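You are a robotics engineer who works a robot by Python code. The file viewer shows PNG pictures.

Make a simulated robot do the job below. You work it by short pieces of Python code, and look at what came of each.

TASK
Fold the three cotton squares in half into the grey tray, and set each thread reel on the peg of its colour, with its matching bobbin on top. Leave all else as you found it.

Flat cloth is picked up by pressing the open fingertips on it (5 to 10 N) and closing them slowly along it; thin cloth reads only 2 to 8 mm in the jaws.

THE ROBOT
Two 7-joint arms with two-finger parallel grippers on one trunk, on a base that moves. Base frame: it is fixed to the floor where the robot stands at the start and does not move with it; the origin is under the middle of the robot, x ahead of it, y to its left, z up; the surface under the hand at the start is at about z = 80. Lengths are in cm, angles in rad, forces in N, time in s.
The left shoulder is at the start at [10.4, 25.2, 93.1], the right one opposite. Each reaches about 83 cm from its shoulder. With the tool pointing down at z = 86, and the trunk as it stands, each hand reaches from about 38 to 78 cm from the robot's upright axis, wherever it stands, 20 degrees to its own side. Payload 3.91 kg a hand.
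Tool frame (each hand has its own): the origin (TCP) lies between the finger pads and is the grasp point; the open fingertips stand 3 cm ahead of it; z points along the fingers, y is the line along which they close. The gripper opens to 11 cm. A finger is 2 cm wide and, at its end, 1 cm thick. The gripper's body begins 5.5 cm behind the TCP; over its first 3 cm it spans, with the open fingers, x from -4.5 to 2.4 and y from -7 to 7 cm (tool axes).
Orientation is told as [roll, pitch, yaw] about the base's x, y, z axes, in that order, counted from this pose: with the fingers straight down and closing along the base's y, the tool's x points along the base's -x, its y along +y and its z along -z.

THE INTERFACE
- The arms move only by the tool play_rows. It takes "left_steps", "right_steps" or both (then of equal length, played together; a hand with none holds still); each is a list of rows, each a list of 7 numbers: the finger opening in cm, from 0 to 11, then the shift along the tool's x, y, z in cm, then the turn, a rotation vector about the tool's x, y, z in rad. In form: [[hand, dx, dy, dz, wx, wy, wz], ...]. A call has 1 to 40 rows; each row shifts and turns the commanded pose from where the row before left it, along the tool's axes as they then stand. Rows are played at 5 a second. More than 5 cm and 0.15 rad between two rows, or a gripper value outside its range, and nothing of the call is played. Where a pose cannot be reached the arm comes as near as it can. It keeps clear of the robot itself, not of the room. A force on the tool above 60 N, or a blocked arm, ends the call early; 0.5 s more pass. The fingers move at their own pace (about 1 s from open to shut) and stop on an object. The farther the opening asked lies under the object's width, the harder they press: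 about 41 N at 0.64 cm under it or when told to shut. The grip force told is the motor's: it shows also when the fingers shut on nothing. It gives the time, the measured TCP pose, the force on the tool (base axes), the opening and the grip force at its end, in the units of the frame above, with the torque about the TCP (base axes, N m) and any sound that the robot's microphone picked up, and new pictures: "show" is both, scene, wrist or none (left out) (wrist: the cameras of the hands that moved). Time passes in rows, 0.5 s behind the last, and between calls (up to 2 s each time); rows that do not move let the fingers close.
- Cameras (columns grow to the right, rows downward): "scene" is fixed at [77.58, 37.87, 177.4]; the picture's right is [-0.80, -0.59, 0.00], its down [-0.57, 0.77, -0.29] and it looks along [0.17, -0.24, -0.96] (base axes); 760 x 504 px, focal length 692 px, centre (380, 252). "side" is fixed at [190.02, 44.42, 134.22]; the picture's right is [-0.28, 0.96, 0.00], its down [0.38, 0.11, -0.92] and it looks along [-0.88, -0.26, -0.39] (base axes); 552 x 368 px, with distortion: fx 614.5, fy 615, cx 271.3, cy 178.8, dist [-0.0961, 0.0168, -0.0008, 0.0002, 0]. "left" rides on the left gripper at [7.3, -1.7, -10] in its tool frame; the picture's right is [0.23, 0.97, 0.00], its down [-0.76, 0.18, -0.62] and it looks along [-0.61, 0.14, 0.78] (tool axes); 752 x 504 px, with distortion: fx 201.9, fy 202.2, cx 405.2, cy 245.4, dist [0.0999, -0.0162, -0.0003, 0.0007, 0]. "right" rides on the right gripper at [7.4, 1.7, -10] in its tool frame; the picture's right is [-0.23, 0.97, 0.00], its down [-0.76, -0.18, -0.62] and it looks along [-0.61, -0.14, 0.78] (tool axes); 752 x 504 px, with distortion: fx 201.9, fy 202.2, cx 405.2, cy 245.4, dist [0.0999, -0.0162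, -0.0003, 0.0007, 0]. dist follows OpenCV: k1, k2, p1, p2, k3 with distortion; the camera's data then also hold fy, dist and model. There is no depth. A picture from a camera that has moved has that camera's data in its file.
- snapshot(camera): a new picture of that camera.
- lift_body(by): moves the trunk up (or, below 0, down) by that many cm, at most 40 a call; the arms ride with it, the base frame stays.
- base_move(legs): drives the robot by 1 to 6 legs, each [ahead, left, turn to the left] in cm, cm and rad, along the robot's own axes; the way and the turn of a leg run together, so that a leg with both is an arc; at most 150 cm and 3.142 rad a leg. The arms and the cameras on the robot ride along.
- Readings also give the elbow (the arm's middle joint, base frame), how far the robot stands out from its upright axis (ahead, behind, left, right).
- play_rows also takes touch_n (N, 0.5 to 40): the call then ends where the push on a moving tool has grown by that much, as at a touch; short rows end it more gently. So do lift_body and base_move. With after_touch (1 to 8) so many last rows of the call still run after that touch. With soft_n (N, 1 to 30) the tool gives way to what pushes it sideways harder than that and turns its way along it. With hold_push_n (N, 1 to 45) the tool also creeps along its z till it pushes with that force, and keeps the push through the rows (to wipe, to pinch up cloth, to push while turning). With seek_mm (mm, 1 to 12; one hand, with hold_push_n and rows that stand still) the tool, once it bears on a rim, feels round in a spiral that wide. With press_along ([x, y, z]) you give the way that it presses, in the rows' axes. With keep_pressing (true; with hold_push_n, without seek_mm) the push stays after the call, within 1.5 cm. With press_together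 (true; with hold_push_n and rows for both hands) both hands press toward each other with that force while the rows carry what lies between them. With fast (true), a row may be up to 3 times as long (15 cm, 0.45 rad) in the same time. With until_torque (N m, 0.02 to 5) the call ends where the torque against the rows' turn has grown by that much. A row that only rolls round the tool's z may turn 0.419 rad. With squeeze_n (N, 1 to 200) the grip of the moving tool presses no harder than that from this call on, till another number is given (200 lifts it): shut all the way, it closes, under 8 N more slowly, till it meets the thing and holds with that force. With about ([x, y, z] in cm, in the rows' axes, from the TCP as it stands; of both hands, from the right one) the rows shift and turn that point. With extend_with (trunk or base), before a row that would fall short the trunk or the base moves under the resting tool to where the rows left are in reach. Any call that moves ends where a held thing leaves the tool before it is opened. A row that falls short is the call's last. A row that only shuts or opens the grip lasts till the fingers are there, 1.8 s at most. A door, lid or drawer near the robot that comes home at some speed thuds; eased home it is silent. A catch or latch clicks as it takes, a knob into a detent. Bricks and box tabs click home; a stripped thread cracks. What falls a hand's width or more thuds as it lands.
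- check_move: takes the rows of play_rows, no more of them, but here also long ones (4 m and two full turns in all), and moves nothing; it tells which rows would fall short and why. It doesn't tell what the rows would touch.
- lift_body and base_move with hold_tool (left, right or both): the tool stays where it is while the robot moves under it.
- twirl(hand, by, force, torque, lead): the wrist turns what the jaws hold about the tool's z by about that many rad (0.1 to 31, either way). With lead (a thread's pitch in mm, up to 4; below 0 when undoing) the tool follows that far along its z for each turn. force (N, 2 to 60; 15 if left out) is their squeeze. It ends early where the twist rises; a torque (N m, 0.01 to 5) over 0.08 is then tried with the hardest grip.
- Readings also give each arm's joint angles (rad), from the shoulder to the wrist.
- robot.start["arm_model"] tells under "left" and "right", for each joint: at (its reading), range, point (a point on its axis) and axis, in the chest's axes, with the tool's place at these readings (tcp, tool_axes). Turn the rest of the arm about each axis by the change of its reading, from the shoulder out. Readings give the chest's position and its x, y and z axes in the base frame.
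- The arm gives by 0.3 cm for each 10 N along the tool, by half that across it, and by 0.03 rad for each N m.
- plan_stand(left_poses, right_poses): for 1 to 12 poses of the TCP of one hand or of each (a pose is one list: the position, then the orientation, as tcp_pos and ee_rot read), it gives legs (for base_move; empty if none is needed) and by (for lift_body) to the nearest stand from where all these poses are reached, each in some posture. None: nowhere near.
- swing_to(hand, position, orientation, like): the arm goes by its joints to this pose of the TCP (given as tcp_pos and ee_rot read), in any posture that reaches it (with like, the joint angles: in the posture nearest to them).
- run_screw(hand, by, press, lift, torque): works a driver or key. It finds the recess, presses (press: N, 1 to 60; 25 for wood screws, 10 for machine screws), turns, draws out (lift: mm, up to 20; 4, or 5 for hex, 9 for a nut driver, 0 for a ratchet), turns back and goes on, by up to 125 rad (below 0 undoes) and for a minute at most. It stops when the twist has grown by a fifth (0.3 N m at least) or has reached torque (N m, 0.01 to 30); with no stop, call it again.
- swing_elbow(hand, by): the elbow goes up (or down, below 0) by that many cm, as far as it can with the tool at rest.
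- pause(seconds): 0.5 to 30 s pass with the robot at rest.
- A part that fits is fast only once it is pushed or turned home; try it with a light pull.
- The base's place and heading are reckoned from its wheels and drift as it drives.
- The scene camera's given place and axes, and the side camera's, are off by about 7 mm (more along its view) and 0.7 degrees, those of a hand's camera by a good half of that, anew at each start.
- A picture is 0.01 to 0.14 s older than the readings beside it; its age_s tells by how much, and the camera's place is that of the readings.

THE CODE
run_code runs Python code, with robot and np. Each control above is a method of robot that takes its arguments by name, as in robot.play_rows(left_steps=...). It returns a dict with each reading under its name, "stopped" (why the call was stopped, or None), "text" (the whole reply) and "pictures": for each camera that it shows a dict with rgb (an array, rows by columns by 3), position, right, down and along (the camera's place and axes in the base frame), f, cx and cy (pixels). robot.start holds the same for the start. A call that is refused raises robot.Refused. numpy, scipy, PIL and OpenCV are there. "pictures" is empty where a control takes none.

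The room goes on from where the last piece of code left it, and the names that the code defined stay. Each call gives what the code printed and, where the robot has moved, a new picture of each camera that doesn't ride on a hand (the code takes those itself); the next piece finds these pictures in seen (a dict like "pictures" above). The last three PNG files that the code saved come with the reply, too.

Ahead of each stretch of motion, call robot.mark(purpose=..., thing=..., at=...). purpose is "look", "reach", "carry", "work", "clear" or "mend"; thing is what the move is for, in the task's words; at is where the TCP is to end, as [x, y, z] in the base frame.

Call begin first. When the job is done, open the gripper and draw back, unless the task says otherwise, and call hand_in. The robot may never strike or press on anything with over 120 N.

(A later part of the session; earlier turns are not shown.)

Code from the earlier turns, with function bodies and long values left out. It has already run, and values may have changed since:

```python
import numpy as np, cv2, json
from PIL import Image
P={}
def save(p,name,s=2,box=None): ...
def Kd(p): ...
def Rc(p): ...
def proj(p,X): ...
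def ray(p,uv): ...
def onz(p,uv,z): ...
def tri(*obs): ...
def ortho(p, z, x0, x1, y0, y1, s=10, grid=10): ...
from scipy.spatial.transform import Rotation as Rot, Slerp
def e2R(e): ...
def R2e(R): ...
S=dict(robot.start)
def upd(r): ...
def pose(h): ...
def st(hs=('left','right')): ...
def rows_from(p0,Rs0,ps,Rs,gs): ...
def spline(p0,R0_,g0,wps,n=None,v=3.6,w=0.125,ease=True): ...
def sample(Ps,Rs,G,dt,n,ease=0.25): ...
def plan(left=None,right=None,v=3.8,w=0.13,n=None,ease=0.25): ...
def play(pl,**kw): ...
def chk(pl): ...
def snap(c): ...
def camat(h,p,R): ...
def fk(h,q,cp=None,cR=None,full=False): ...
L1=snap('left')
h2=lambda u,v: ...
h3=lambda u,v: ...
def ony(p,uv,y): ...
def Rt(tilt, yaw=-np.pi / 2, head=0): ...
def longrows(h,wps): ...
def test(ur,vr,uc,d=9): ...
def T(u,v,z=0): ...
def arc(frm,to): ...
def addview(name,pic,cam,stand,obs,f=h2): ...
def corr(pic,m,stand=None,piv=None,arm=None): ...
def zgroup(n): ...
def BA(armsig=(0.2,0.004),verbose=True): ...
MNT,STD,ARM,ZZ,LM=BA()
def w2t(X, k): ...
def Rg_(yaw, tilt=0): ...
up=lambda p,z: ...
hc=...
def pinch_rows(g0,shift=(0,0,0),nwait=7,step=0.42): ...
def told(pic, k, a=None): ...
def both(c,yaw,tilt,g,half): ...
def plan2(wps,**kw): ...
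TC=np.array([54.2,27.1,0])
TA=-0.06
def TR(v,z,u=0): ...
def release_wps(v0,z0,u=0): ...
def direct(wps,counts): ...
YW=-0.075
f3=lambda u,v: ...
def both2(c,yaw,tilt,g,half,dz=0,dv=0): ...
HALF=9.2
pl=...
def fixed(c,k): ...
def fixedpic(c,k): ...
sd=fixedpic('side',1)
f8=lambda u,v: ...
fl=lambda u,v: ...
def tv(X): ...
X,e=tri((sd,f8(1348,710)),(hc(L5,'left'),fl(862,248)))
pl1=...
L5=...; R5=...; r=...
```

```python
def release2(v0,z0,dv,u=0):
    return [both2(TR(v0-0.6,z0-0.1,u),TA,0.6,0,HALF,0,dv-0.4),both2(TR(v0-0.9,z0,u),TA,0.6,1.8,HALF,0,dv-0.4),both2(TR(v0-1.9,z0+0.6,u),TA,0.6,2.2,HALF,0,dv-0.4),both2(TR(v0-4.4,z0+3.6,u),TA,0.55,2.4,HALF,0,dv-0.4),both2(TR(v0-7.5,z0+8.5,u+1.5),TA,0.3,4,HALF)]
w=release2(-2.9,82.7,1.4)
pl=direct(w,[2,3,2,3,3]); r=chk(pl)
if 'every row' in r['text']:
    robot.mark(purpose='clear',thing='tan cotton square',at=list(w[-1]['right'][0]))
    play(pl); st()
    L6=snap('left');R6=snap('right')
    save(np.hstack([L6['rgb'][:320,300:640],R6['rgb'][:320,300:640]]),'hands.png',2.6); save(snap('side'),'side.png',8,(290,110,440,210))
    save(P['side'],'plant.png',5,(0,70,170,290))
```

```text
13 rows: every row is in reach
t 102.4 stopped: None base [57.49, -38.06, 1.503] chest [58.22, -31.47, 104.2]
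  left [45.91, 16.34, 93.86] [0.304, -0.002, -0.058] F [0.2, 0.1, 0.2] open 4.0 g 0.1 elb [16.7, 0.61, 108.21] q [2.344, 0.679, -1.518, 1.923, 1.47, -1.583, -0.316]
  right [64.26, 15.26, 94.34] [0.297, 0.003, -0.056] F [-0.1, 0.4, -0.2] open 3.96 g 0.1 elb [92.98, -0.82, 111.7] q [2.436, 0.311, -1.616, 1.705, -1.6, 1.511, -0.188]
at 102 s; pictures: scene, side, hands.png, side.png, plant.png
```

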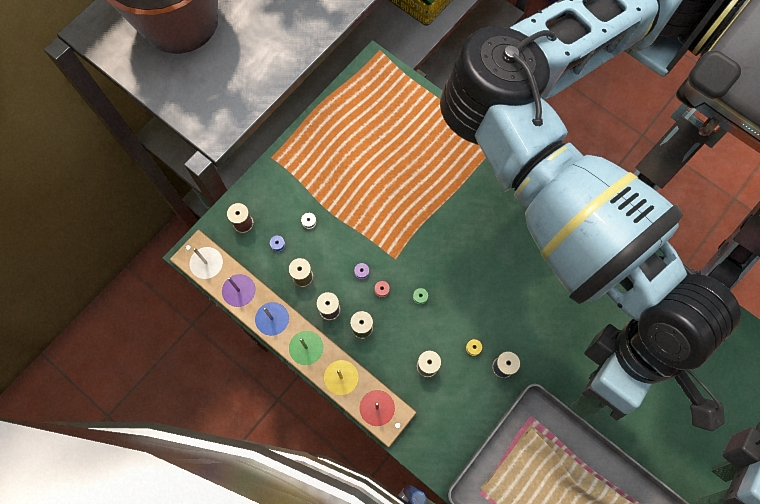

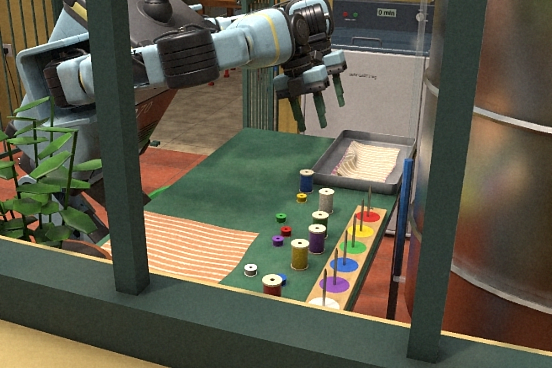

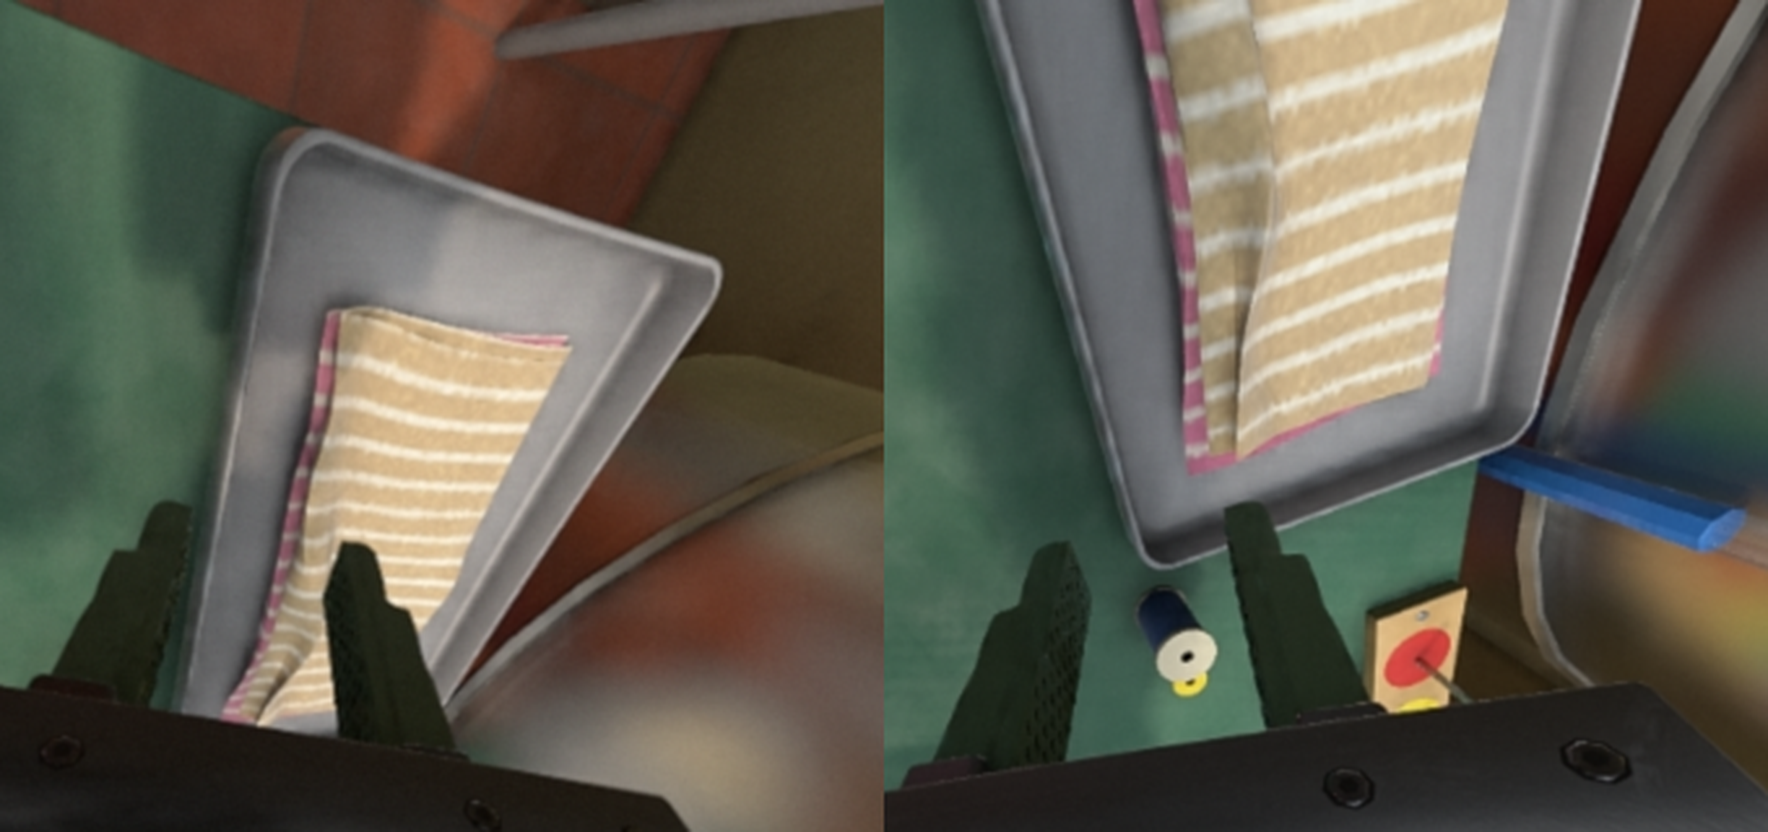

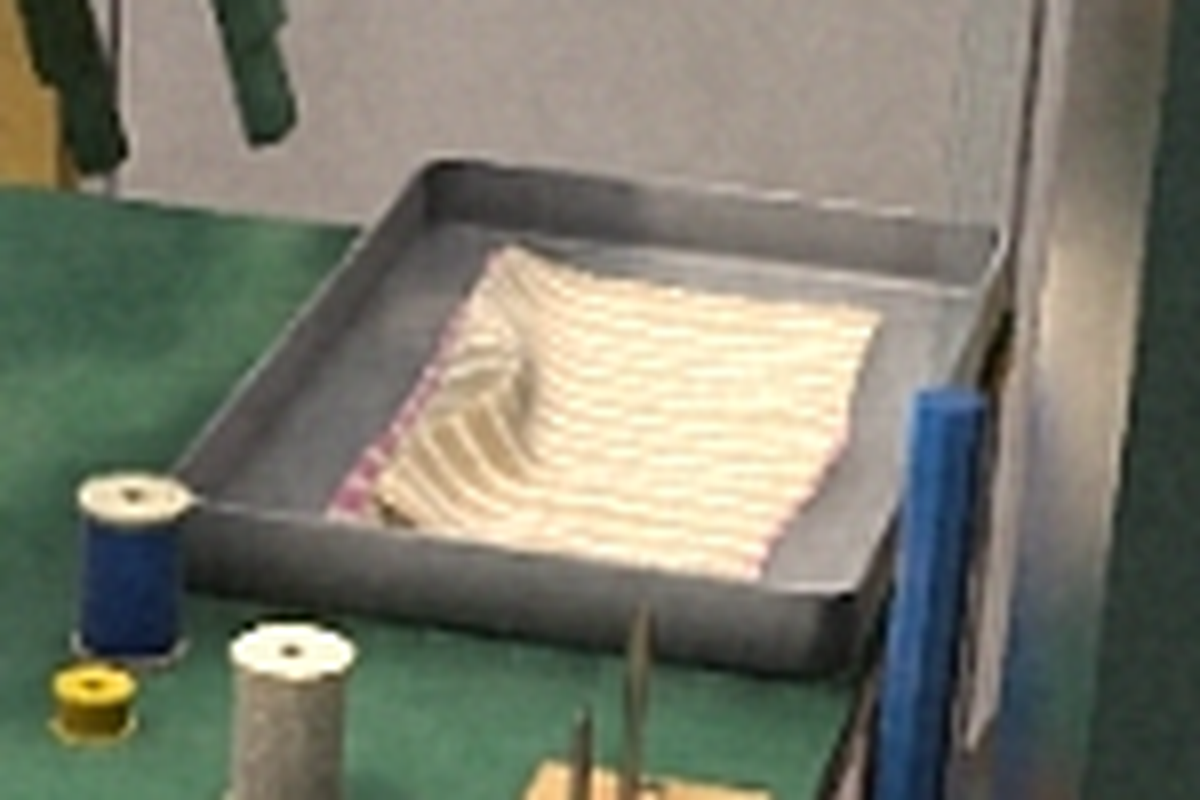

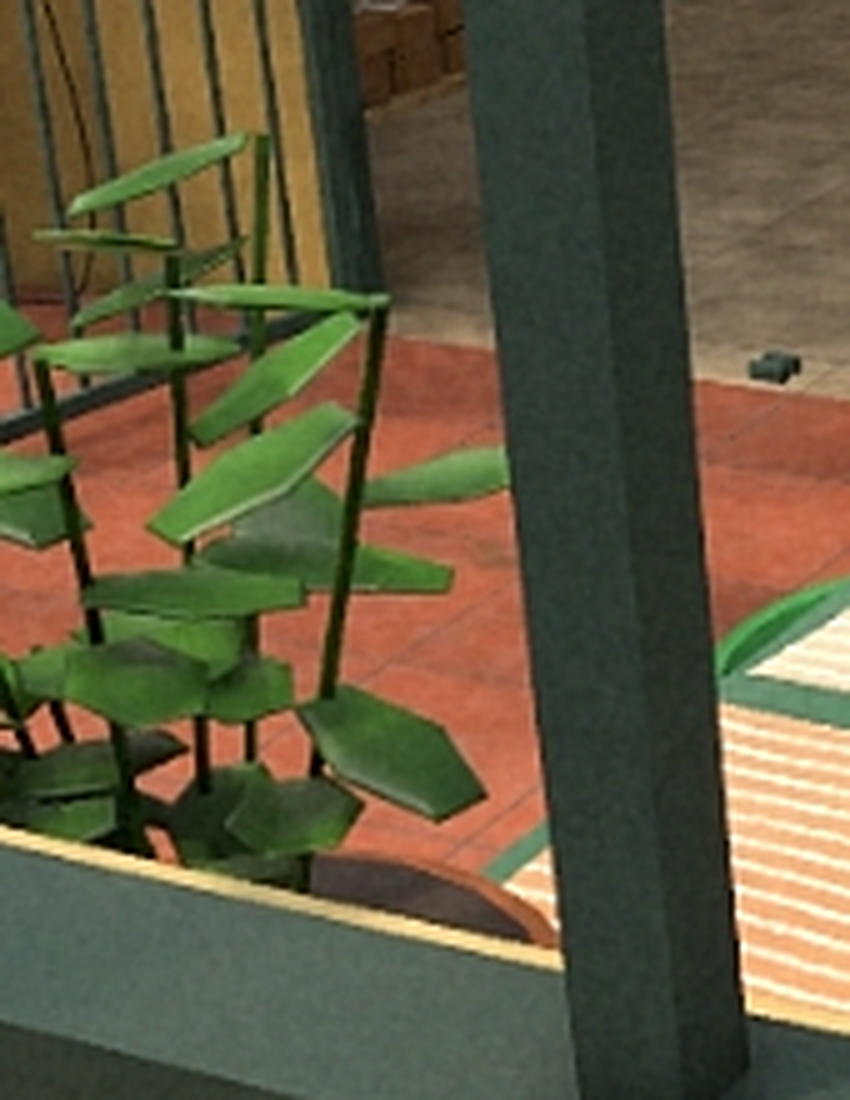

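```python
scw=corr(P['scene'],MNT['scene']); sdw=corr(P['side'],MNT['side']); L1w=corr(L1,MNT['left'],arm=ARM['L1'])
def onx(p,uv,x):
    v=ray(p,uv); o=np.array(p['position']); return o+v*(x-o[0])/v[0]
# shelf front edge: scene line vs left-hand picture line
for z in(78,80,82,84,86,88):
    print(z,np.round(onz(scw,h2(435,322),z),1),np.round(onz(scw,h2(750,0),z),1),np.round(onz(L1w,h2(1232,779),z),1),np.round(onz(L1w,h2(1500,680),z),1),'pot',np.round(onz(scw,h2(355,105),z),1),np.round(onz(L1w,h2(1330,800),z),1))
for x in(135,142,150): print(x,[np.round(onx(sdw,uv,x),1) for uv in((111,258),(102,165),(52,96),(5,135))])
def elbow_guess(sh,wr,side):
    d=wr-sh;D=np.linalg.norm(d);a=(33.4**2-30.9**2+D*D)/(2*D);h=np.sqrt(max(33.4**2-a*a,0)); n=np.cross(d,[0,0,1])*side;n/=np.linalg.norm(n); return sh+d/D*a+n*h,D
def asif(b,p,R):
    """pose p,R wanted with the base at b -> the like pose for the base as it stands"""
    c=S['robot x, y, heading']; Z=Rot.from_euler('z',c[2]-b[2]).as_matrix(); return Z@(np.array(p)-[b[0],b[1],0])+[c[0],c[1],0],Z@R
def teststand(b,wps):
    out={h+'_steps':longrows(h,[asif(b,w[h][0],w[h][1])+(w[h][2],) for w in wps]) for h in wps[0]}
    t=robot.check_move(**out)['text']; Z=Rot.from_euler('z',b[2]).as_matrix(); el=[]
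    if 'right' in wps[0]:
        sh=np.array([b[0],b[1],103])+Z@[8.3,-25.2,0]
        el=[np.round(elbow_guess(sh,w['right'][0]-19*w['right'][1][:,2],1)[0]).tolist() for w in wps]
    print(b,t[:400],'elbow',el)
oc=np.array([106.1,-0.45])
ow=[both([oc[0],oc[1],90],YW,0,6,9.35),both([oc[0],oc[1],80],YW,0,6,9.35),both([oc[0]-2,oc[1],96],YW,0,0,9.35)]
for b in[(57.5,-38,1.0),(57.5,-38,0.9),(66,-39,1.1),(72,-40,1.2),(76,-42,1.3)]: teststand(b,ow)
```

```text
78 [125.7  16.4  78. ] [123.5 -22.1  78. ] [139.9 -56.7  78. ] [141.1 -18.2  78. ] pot [143.7   5.4  78. ] [161.8 -59.   78. ]
80 [124.7  16.8  80. ] [122.5 -20.9  80. ] [133.8 -52.1  80. ] [134.9 -15.9  80. ] pot [142.3   6.   80. ] [154.4 -54.2  80. ]
82 [123.7  17.3  82. ] [121.6 -19.7  82. ] [127.7 -47.4  82. ] [128.8 -13.7  82. ] pot [141.    6.7  82. ] [146.9 -49.4  82. ]
84 [122.8  17.7  84. ] [120.7 -18.5  84. ] [121.7 -42.7  84. ] [122.7 -11.5  84. ] pot [139.7   7.4  84. ] [139.5 -44.6  84. ]
86 [121.8  18.2  86. ] [119.8 -17.2  86. ] [115.6 -38.   86. ] [116.5  -9.3  86. ] pot [138.4   8.   86. ] [132.  -39.8  86. ]
88 [120.9  18.6  88. ] [118.9 -16.   88. ] [109.5 -33.4  88. ] [110.4  -7.   88. ] pot [137.    8.7  88. ] [124.5 -34.9  88. ]
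135 [array([135. ,   8.2,  97.2]), array([135. ,   8.4, 109.2]), array([135. ,   2.9, 116.7]), array([135. ,  -4.4, 111.4])]
142 [array([142. ,  12.7, 101.9]), array([142. ,  12.9, 112.4]), array([142. ,   8.1, 118.9]), array([142. ,   1.7, 114.3])]
150 [array([150. ,  18. , 107.3]), array([150. ,  18.1, 116. ]), array([150. ,  14.1, 121.5]), array([150. ,   8.8, 117.7])]
(57.5, -38, 1.0) every row is in reach elbow [[114.0, -32.0, 108.0], [114.0, -32.0, 103.0], [113.0, -31.0, 111.0]]
(57.5, -38, 0.9) every row is in reach elbow [[111.0, -31.0, 108.0], [112.0, -32.0, 103.0], [111.0, -31.0, 111.0]]
(66, -39, 1.1) every row is in reach elbow [[123.0, -31.0, 108.0], [123.0, -31.0, 103.0], [122.0, -30.0, 111.0]]
(72, -40, 1.2) every row is in reach elbow [[129.0, -29.0, 108.0], [129.0, -29.0, 103.0], [128.0, -28.0, 111.0]]
(76, -42, 1.3) every row is in reach elbow [[132.0, -27.0, 108.0], [133.0, -27.0, 103.0], [131.0, -26.0, 111.0]]
at 102 s; pictures: scene, side
```

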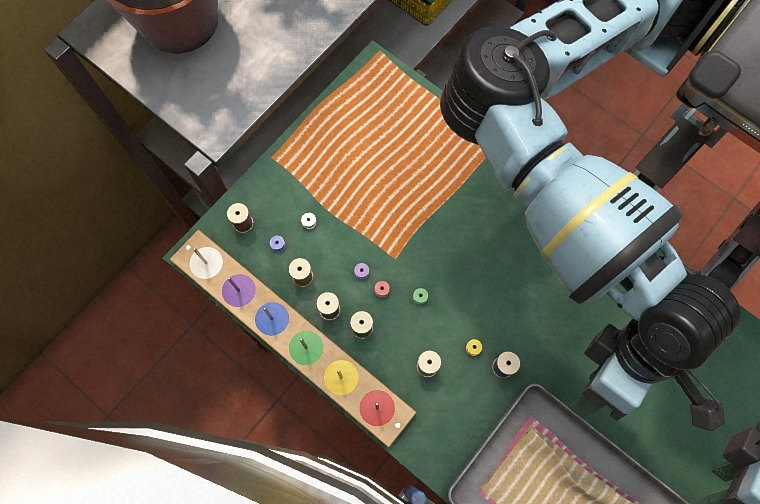

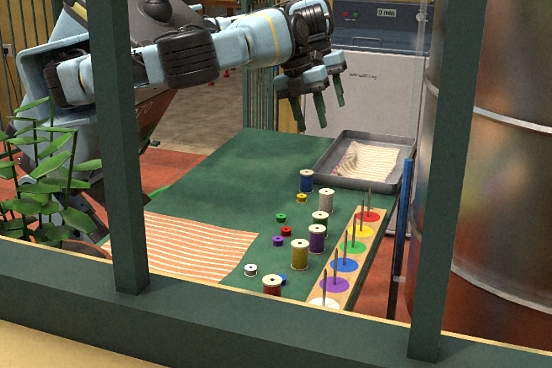

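```python
robot.mark(purpose='reach',thing='orange cotton square',at=[115.4,-1.1,83.4])
upd(robot.base_move(legs=[[0,0,-0.51]])); st()
L9=snap('left');R9=snap('right')
save(R9,'right.png');save(L9,'left.png')
Image.fromarray(np.hstack([ortho(hc(L9,'left'),79.9,70,115,-20,36,s=16,grid=5),ortho(hc(R9,'right'),80.4,80,125,-20,36,s=16,grid=5)])).save('o1.png')
```

```text
t 104.5 stopped: None base [57.74, -38.15, 0.996] chest [61.33, -32.51, 104.2]
  left [73.54, 15.4, 93.84] [0.297, 0.003, -0.559] F [0.0, -0.2, 0.2] open 4.0 g 0.0 elb [40.39, 15.58, 108.21] q [2.344, 0.675, -1.518, 1.916, 1.475, -1.588, -0.319]
  right [89.05, 5.6, 94.32] [0.297, 0.003, -0.557] F [0.0, -0.1, -0.1] open 3.96 g 0.1 elb [106.59, -22.29, 111.71] q [2.435, 0.309, -1.618, 1.705, -1.602, 1.511, -0.187]
at 104 s; pictures: scene, side, right.png, left.png, o1.png
```

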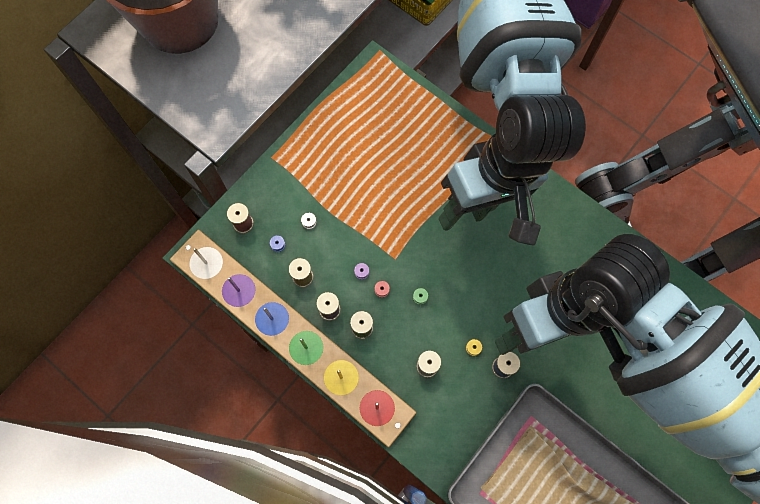

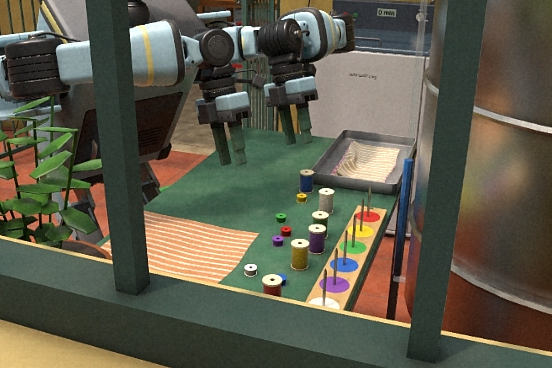

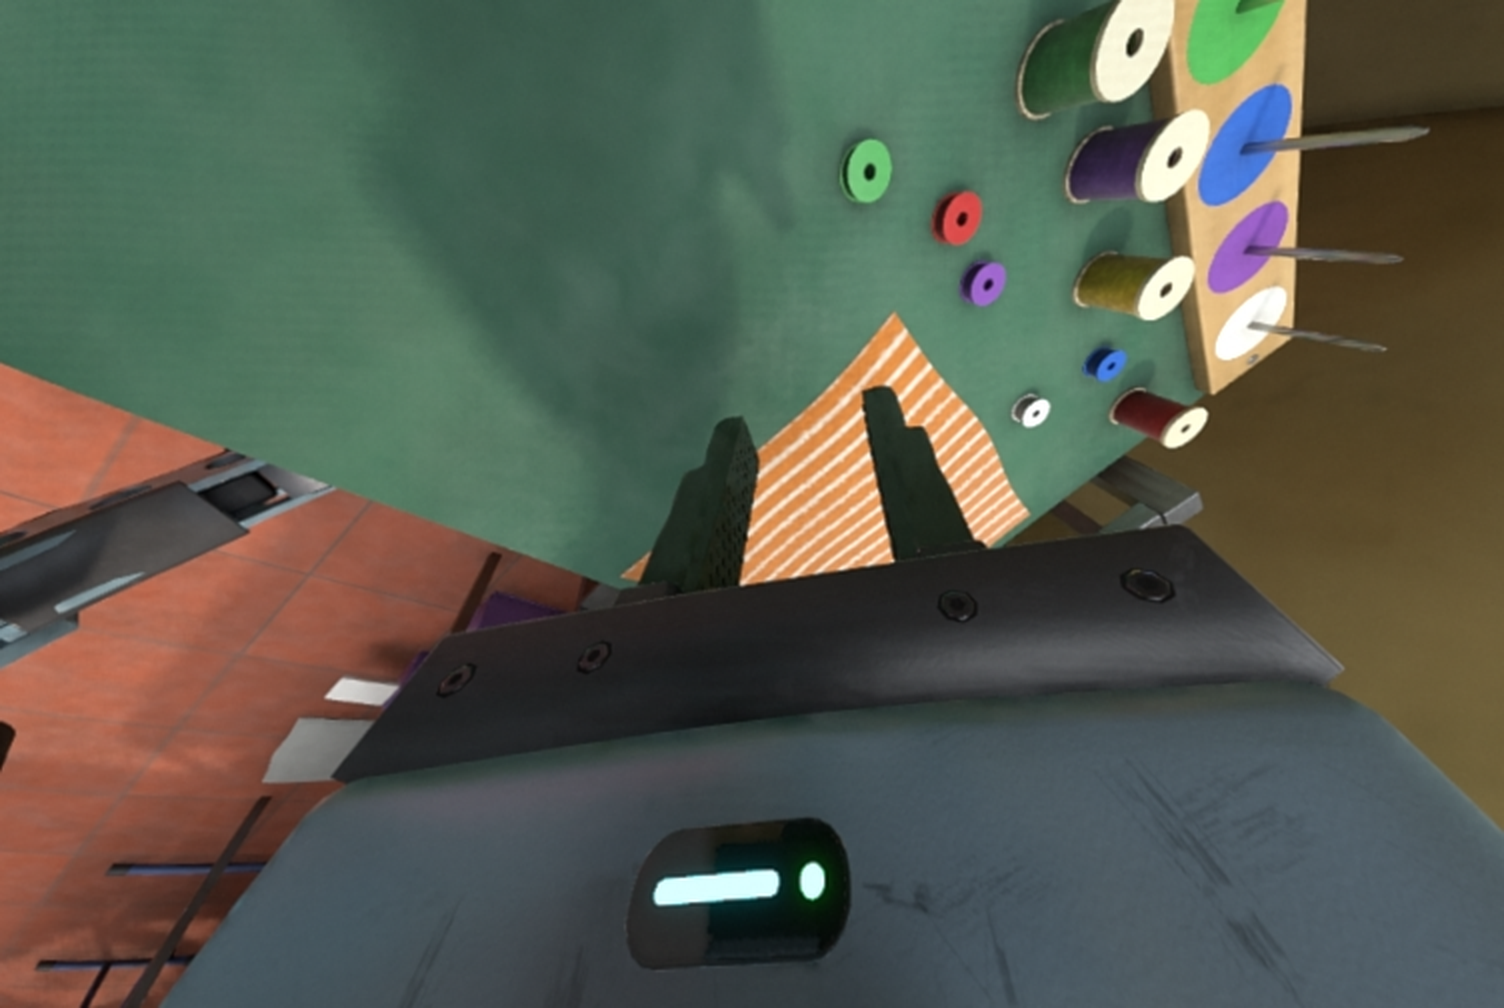

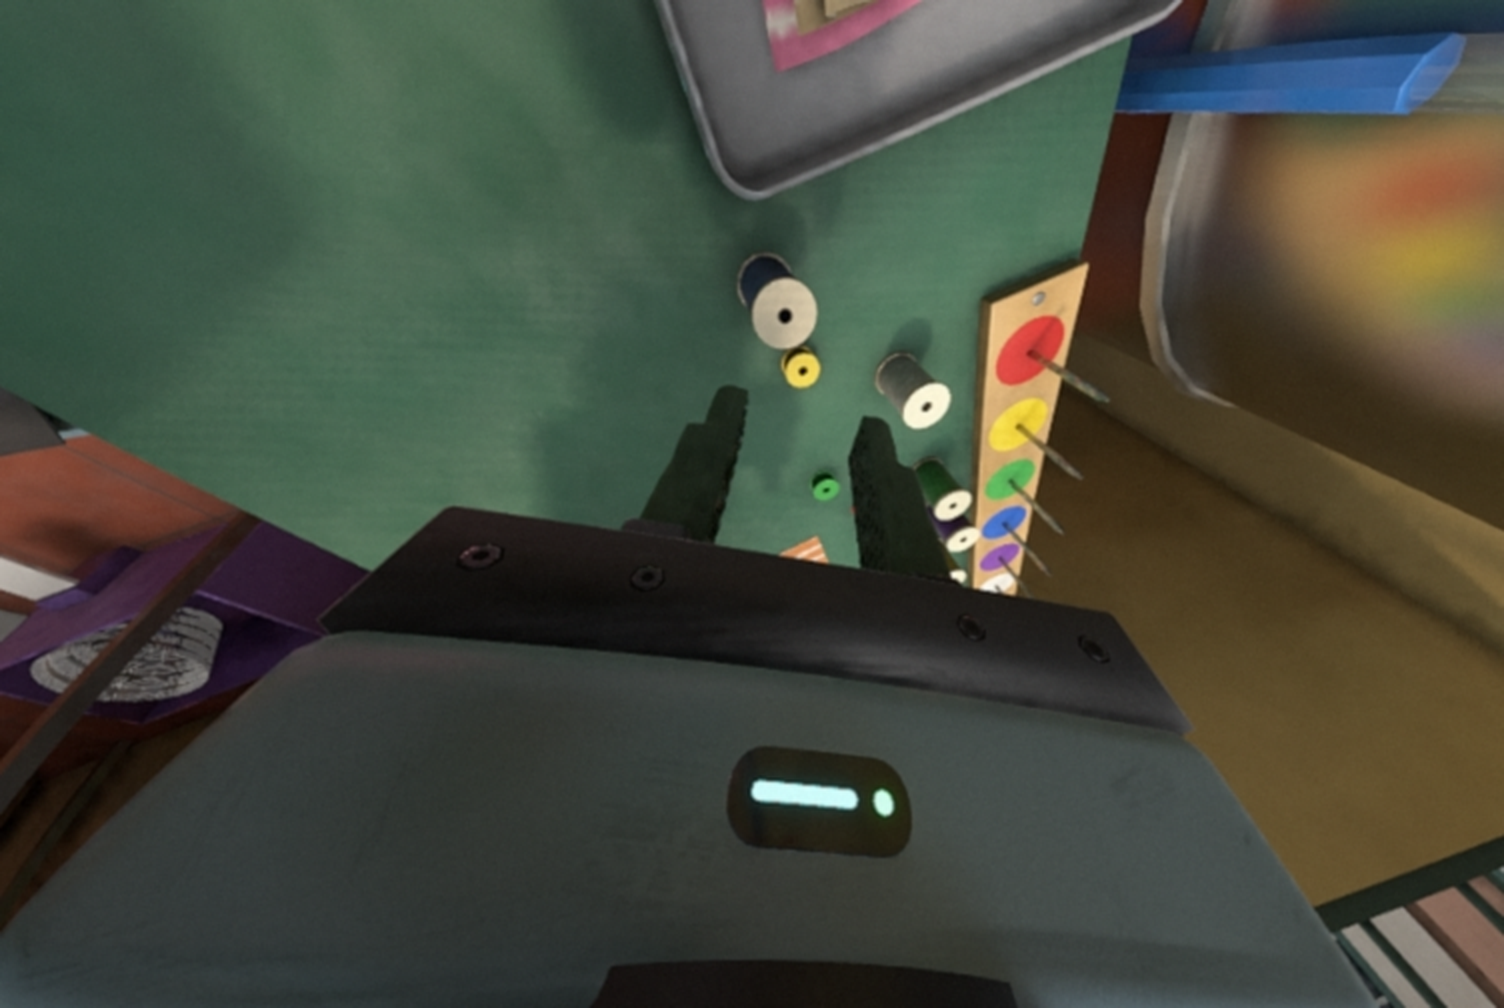

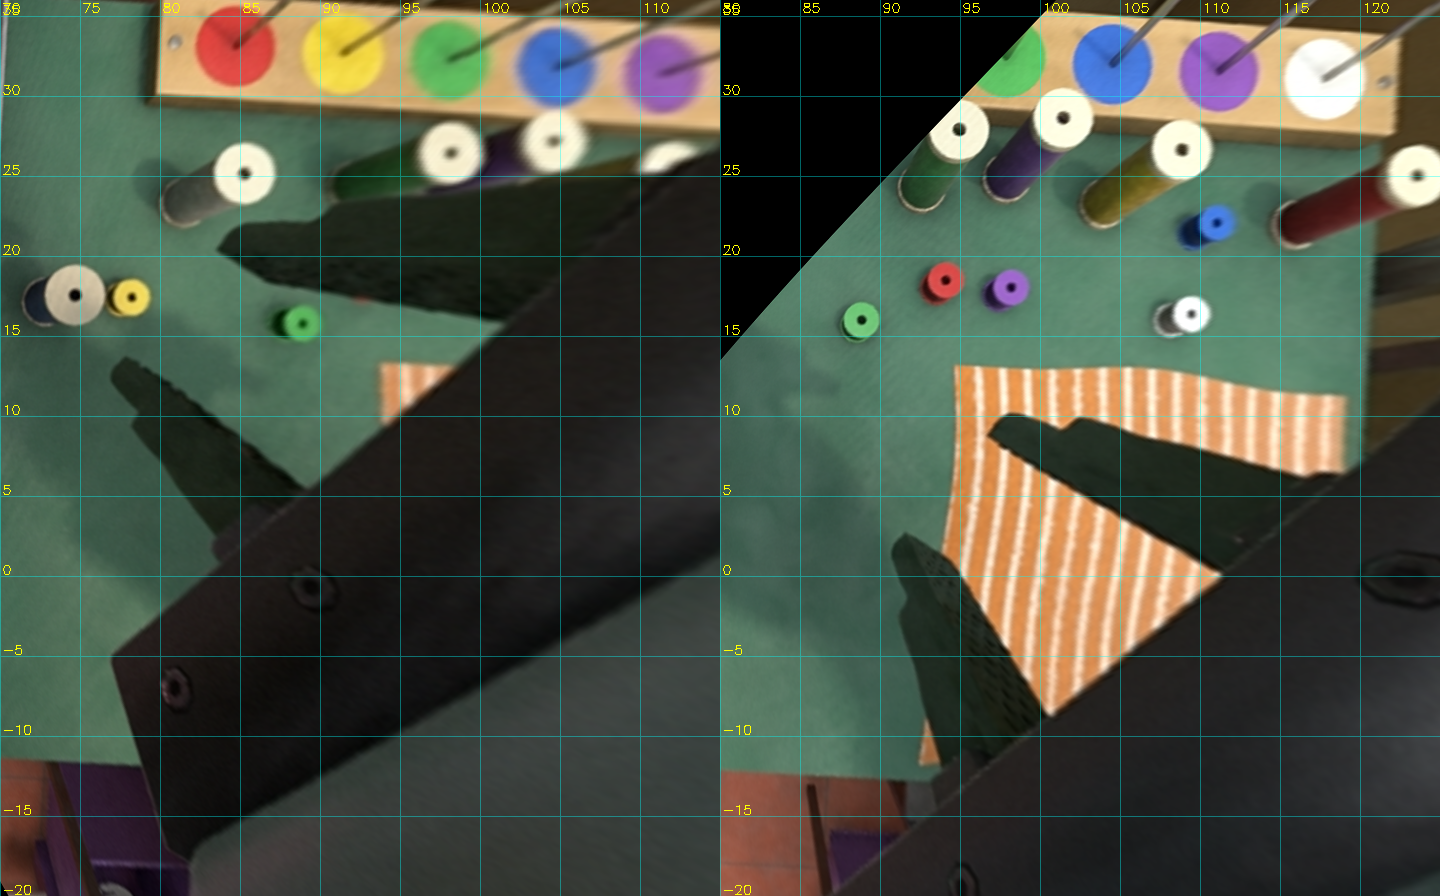

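```python
pL=np.array([96.6,0.9,0]);pR=np.array([115.1,-0.6,0]);YW=-0.075;G0=6
pl=plan(left=[([88,6,92.5],Rg_(-0.25,0.1),6),(up(pL,87.5),Rg_(YW),G0),(up(pL,83.9),Rg_(YW),G0)],right=[([106,1.5,93],Rg_(-0.25,0.1),6),(up(pR,88),Rg_(YW),G0),(up(pR,84.4),Rg_(YW),G0)],v=3.0)
r=chk(pl)
if 'every row' in r['text']:
    robot.mark(purpose='reach',thing='orange cotton square',at=list(up(pR,83.4)))
    play(pl); st()
    L7=snap('left');R7=snap('right')
    Image.fromarray(np.hstack([ortho(hc(L7,'left'),79.9,85,115,-18,18,s=20,grid=5),ortho(hc(R7,'right'),80.4,103,133,-18,18,s=20,grid=5)])).save('o1.png')
```

```text
13 rows: every row is in reach
t 107.5 stopped: None base [57.74, -38.14, 0.996] chest [61.31, -32.53, 104.28]
  left [96.63, 0.86, 83.86] [-0.002, 0.002, -0.073] F [0.0, 0.0, 0.4] open 5.96 g 0.1 elb [66.01, 4.69, 103.0] q [2.157, -0.182, -1.571, 1.037, 1.567, -1.571, 0.148]
  right [115.09, -0.66, 84.35] [0.002, 0.0, -0.077] F [0.3, 0.1, 0.0] open 5.96 g 0.0 elb [114.01, -31.49, 104.5] q [2.222, 0.677, -1.662, 1.318, -1.515, 1.527, -1.431]
at 108 s; pictures: scene, side, o1.png
```

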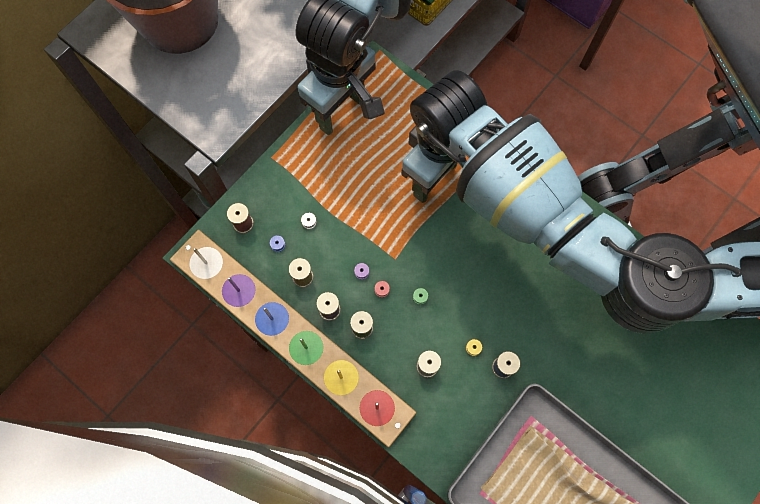

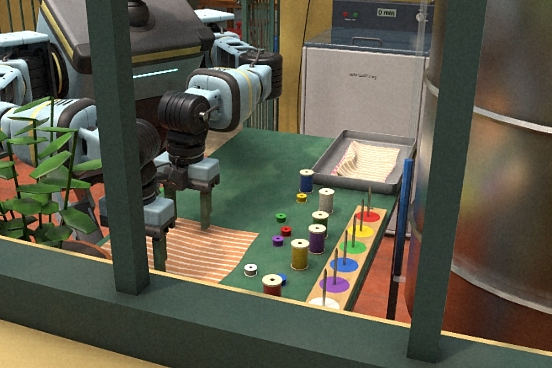

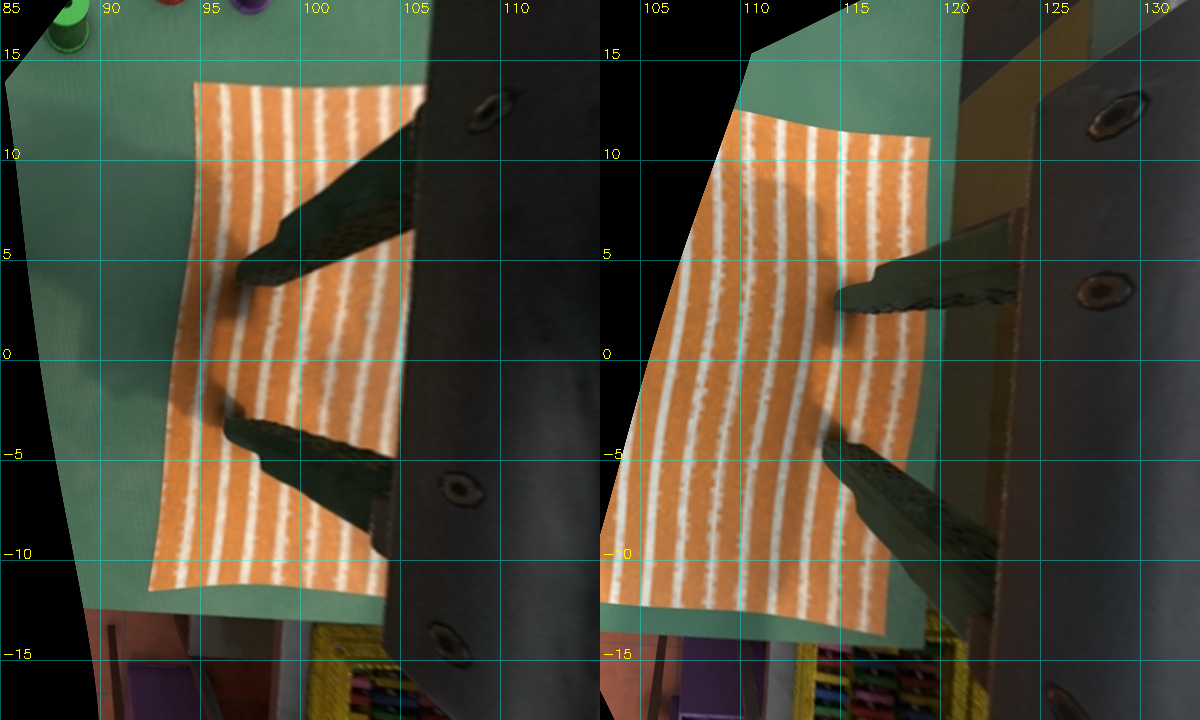

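```python
robot.mark(purpose='work',thing='orange cotton square',at=list(up(pR,83.4)))
FT={h:(np.array(S[h+'_wrist_force']),np.array(S[h+'_wrist_torque'])) for h in('left','right')}
r=play(dict(left_steps=[[6,0,0.3,0.2,0,0,0]]*2+[[6,0,0,0,0,0,0]]*3,right_steps=[[6,0,0.02,0.2,0,0,0]]*2+[[6,0,0,0,0,0,0]]*3),hold_push_n=8,keep_pressing=True); st()
for h in FT:
    F=np.array(S[h+'_wrist_force'])-FT[h][0];Tq=np.array(S[h+'_wrist_torque'])-FT[h][1]; print(h,F,Tq,'load centre y (cm)',(Tq[0]-0.03*F[1])/F[2]*100)
L7=snap('left');R7=snap('right')
Image.fromarray(np.hstack([ortho(hc(L7,'left'),79.9,85,115,-18,18,s=20,grid=5),ortho(hc(R7,'right'),80.4,103,133,-18,18,s=20,grid=5)])).save('o1.png')
```

```text
t 108.9 stopped: None base [57.73, -38.15, 0.996] chest [61.22, -32.61, 104.31]
  left [96.62, 1.41, 82.89] [0.005, 0.004, -0.072] F [-2.4, -1.2, 8.5] open 5.94 g 0.0 elb [66.09, 4.68, 102.4] q [2.14, -0.183, -1.581, 1.018, 1.552, -1.559, 0.131]
  right [115.12, -0.61, 83.52] [0.005, -0.004, -0.077] F [1.6, -1.0, 8.5] open 5.96 g 0.1 elb [114.0, -31.4, 103.98] q [2.204, 0.674, -1.663, 1.309, -1.525, 1.51, -1.435]
left [-2.4 -1.2  8.1] [0.21 0.12 0.08] load centre y (cm) 3.037037037037037
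right [ 1.3 -1.1  8.5] [-0.07 -0.01  0.02] load centre y (cm) -0.4352941176470587
at 109 s; pictures: scene, side, o1.png
```

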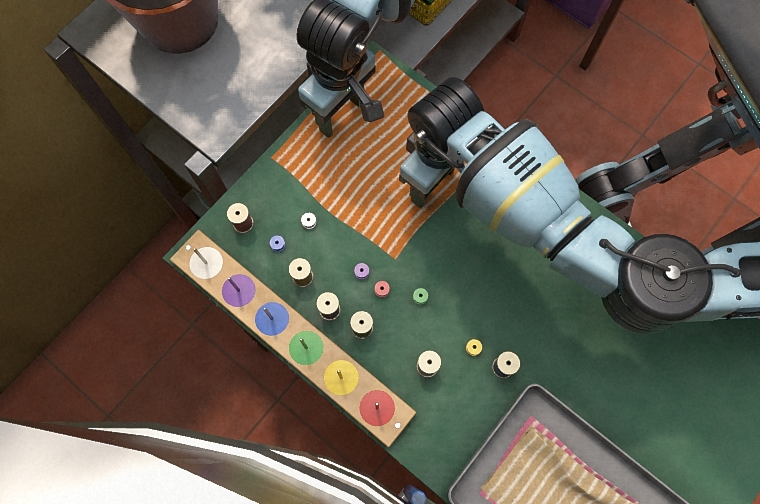

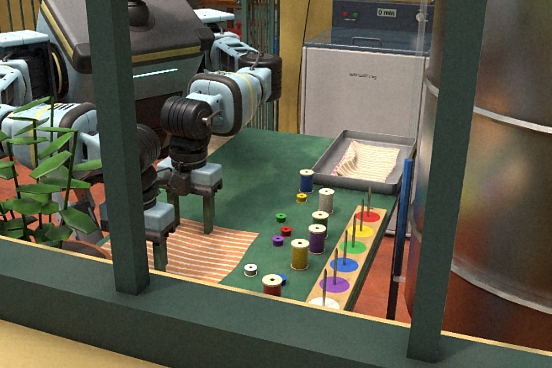

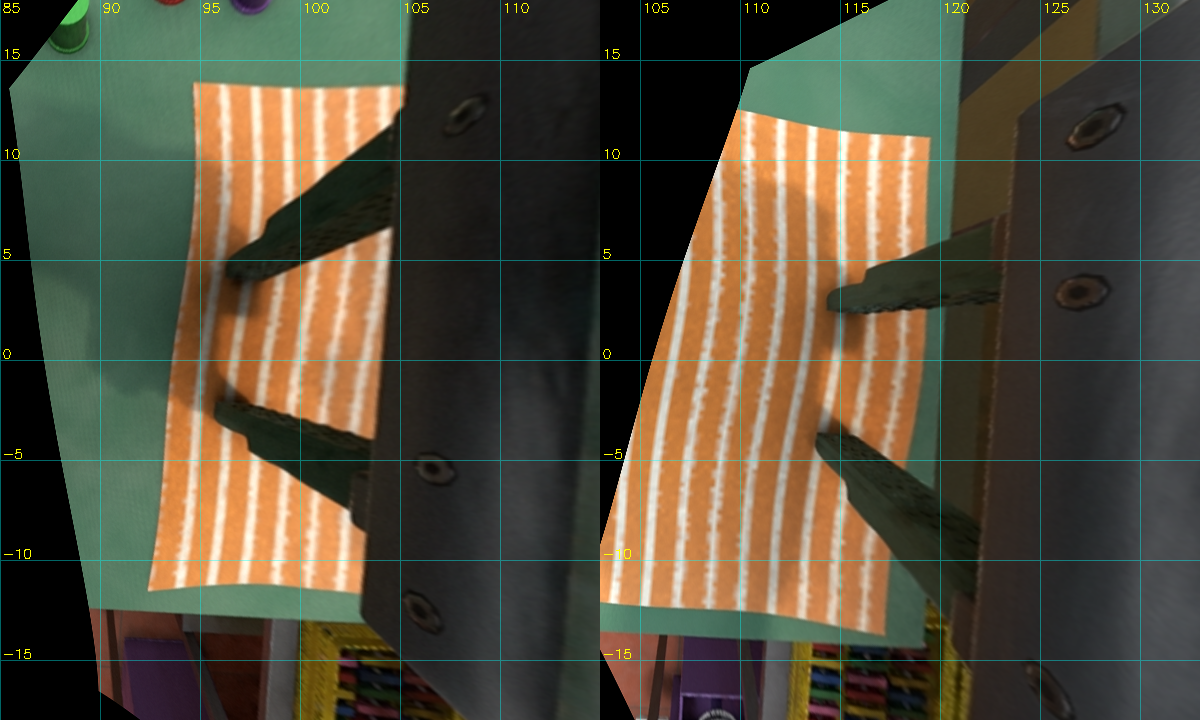

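```python
r=play(dict(left_steps=[[6,0,-0.02,0,-0.0065,0,0]]*2+[[6,0,0,0,0,0,0]]*2),hold_push_n=8,keep_pressing=True); st()
for h in FT:
    F=np.array(S[h+'_wrist_force'])-FT[h][0];Tq=np.array(S[h+'_wrist_torque'])-FT[h][1]; print(h,F,Tq,'load centre y (cm)',(Tq[0]-0.03*F[1])/F[2]*100)
```

```text
t 109.9 stopped: None base [57.74, -38.14, 0.996] chest [61.23, -32.59, 104.3]
  left [96.61, 1.4, 82.89] [0.01, -0.002, -0.073] F [-1.7, -0.1, 8.1] open 5.96 g 0.0 elb [66.0, 4.82, 102.4] q [2.142, -0.18, -1.581, 1.028, 1.546, -1.555, 0.136]
  right [115.12, -0.61, 83.52] [0.005, -0.004, -0.077] F [1.3, -1.4, 8.7] open 5.96 g 0.0 elb [114.0, -31.4, 103.98] q [2.204, 0.674, -1.663, 1.311, -1.525, 1.51, -1.435]
left [-1.7 -0.1  7.7] [-0.15  0.13 -0.02] load centre y (cm) -1.9090909090909096
right [ 1.  -1.5  8.7] [-0.08  0.01  0.02] load centre y (cm) -0.4022988505747127
at 110 s; pictures: scene, side
```

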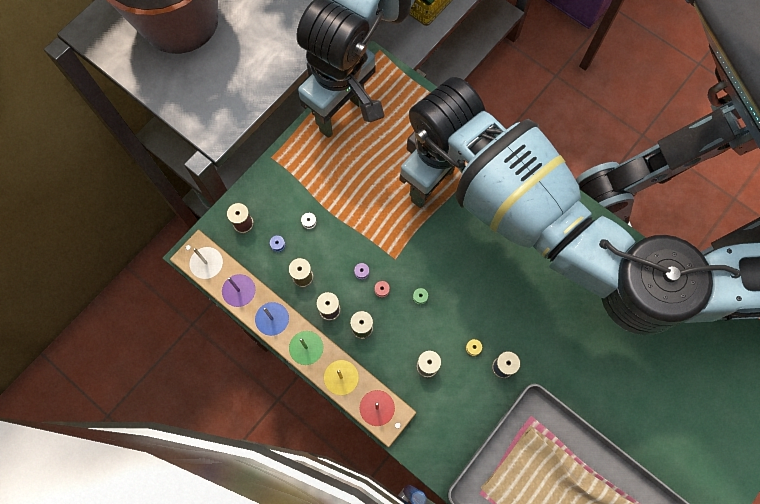

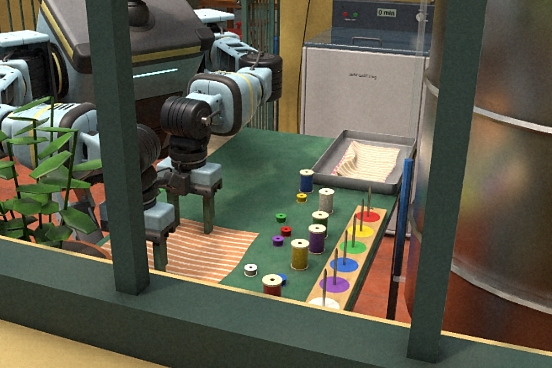

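```python
cl=[[float(g),0,0,0,0,0,0] for g in list(np.arange(5.6,0.5,-0.35))+[0,0,0,0]]
r=play(dict(left_steps=[[6,0,0.01,0,0.0045,0,0],[6,0,0,0,0,0,0]]+cl,right_steps=[[6,0,0,0,0.0008,0,0],[6,0,0,0,0,0,0]]+cl),hold_push_n=8); st()
L8=snap('left');R8=snap('right')
save(np.hstack([L8['rgb'][:320,150:650],R8['rgb'][:320,150:650]]),'hands.png',1.8)
Image.fromarray(np.hstack([ortho(hc(L8,'left'),79.9,85,115,-18,18,s=20,grid=5),ortho(hc(R8,'right'),80.4,103,133,-18,18,s=20,grid=5)])).save('o1.png')
```

```text
t 122.1 stopped: None base [57.74, -38.15, 0.996] chest [61.24, -32.61, 104.3]
  left [96.65, 1.18, 82.88] [0.005, -0.005, -0.078] F [1.0, -3.3, 7.6] open 0.18 g 40.4 elb [66.0, 4.81, 102.3] q [2.136, -0.178, -1.574, 1.031, 1.541, -1.555, 0.136]
  right [115.07, -0.62, 83.52] [0.005, 0.0, -0.075] F [0.6, -0.2, 8.6] open 0.2 g 14.3 elb [114.01, -31.4, 103.9] q [2.201, 0.674, -1.656, 1.311, -1.527, 1.513, -1.436]
at 122 s; pictures: scene, side, hands.png, o1.png
```

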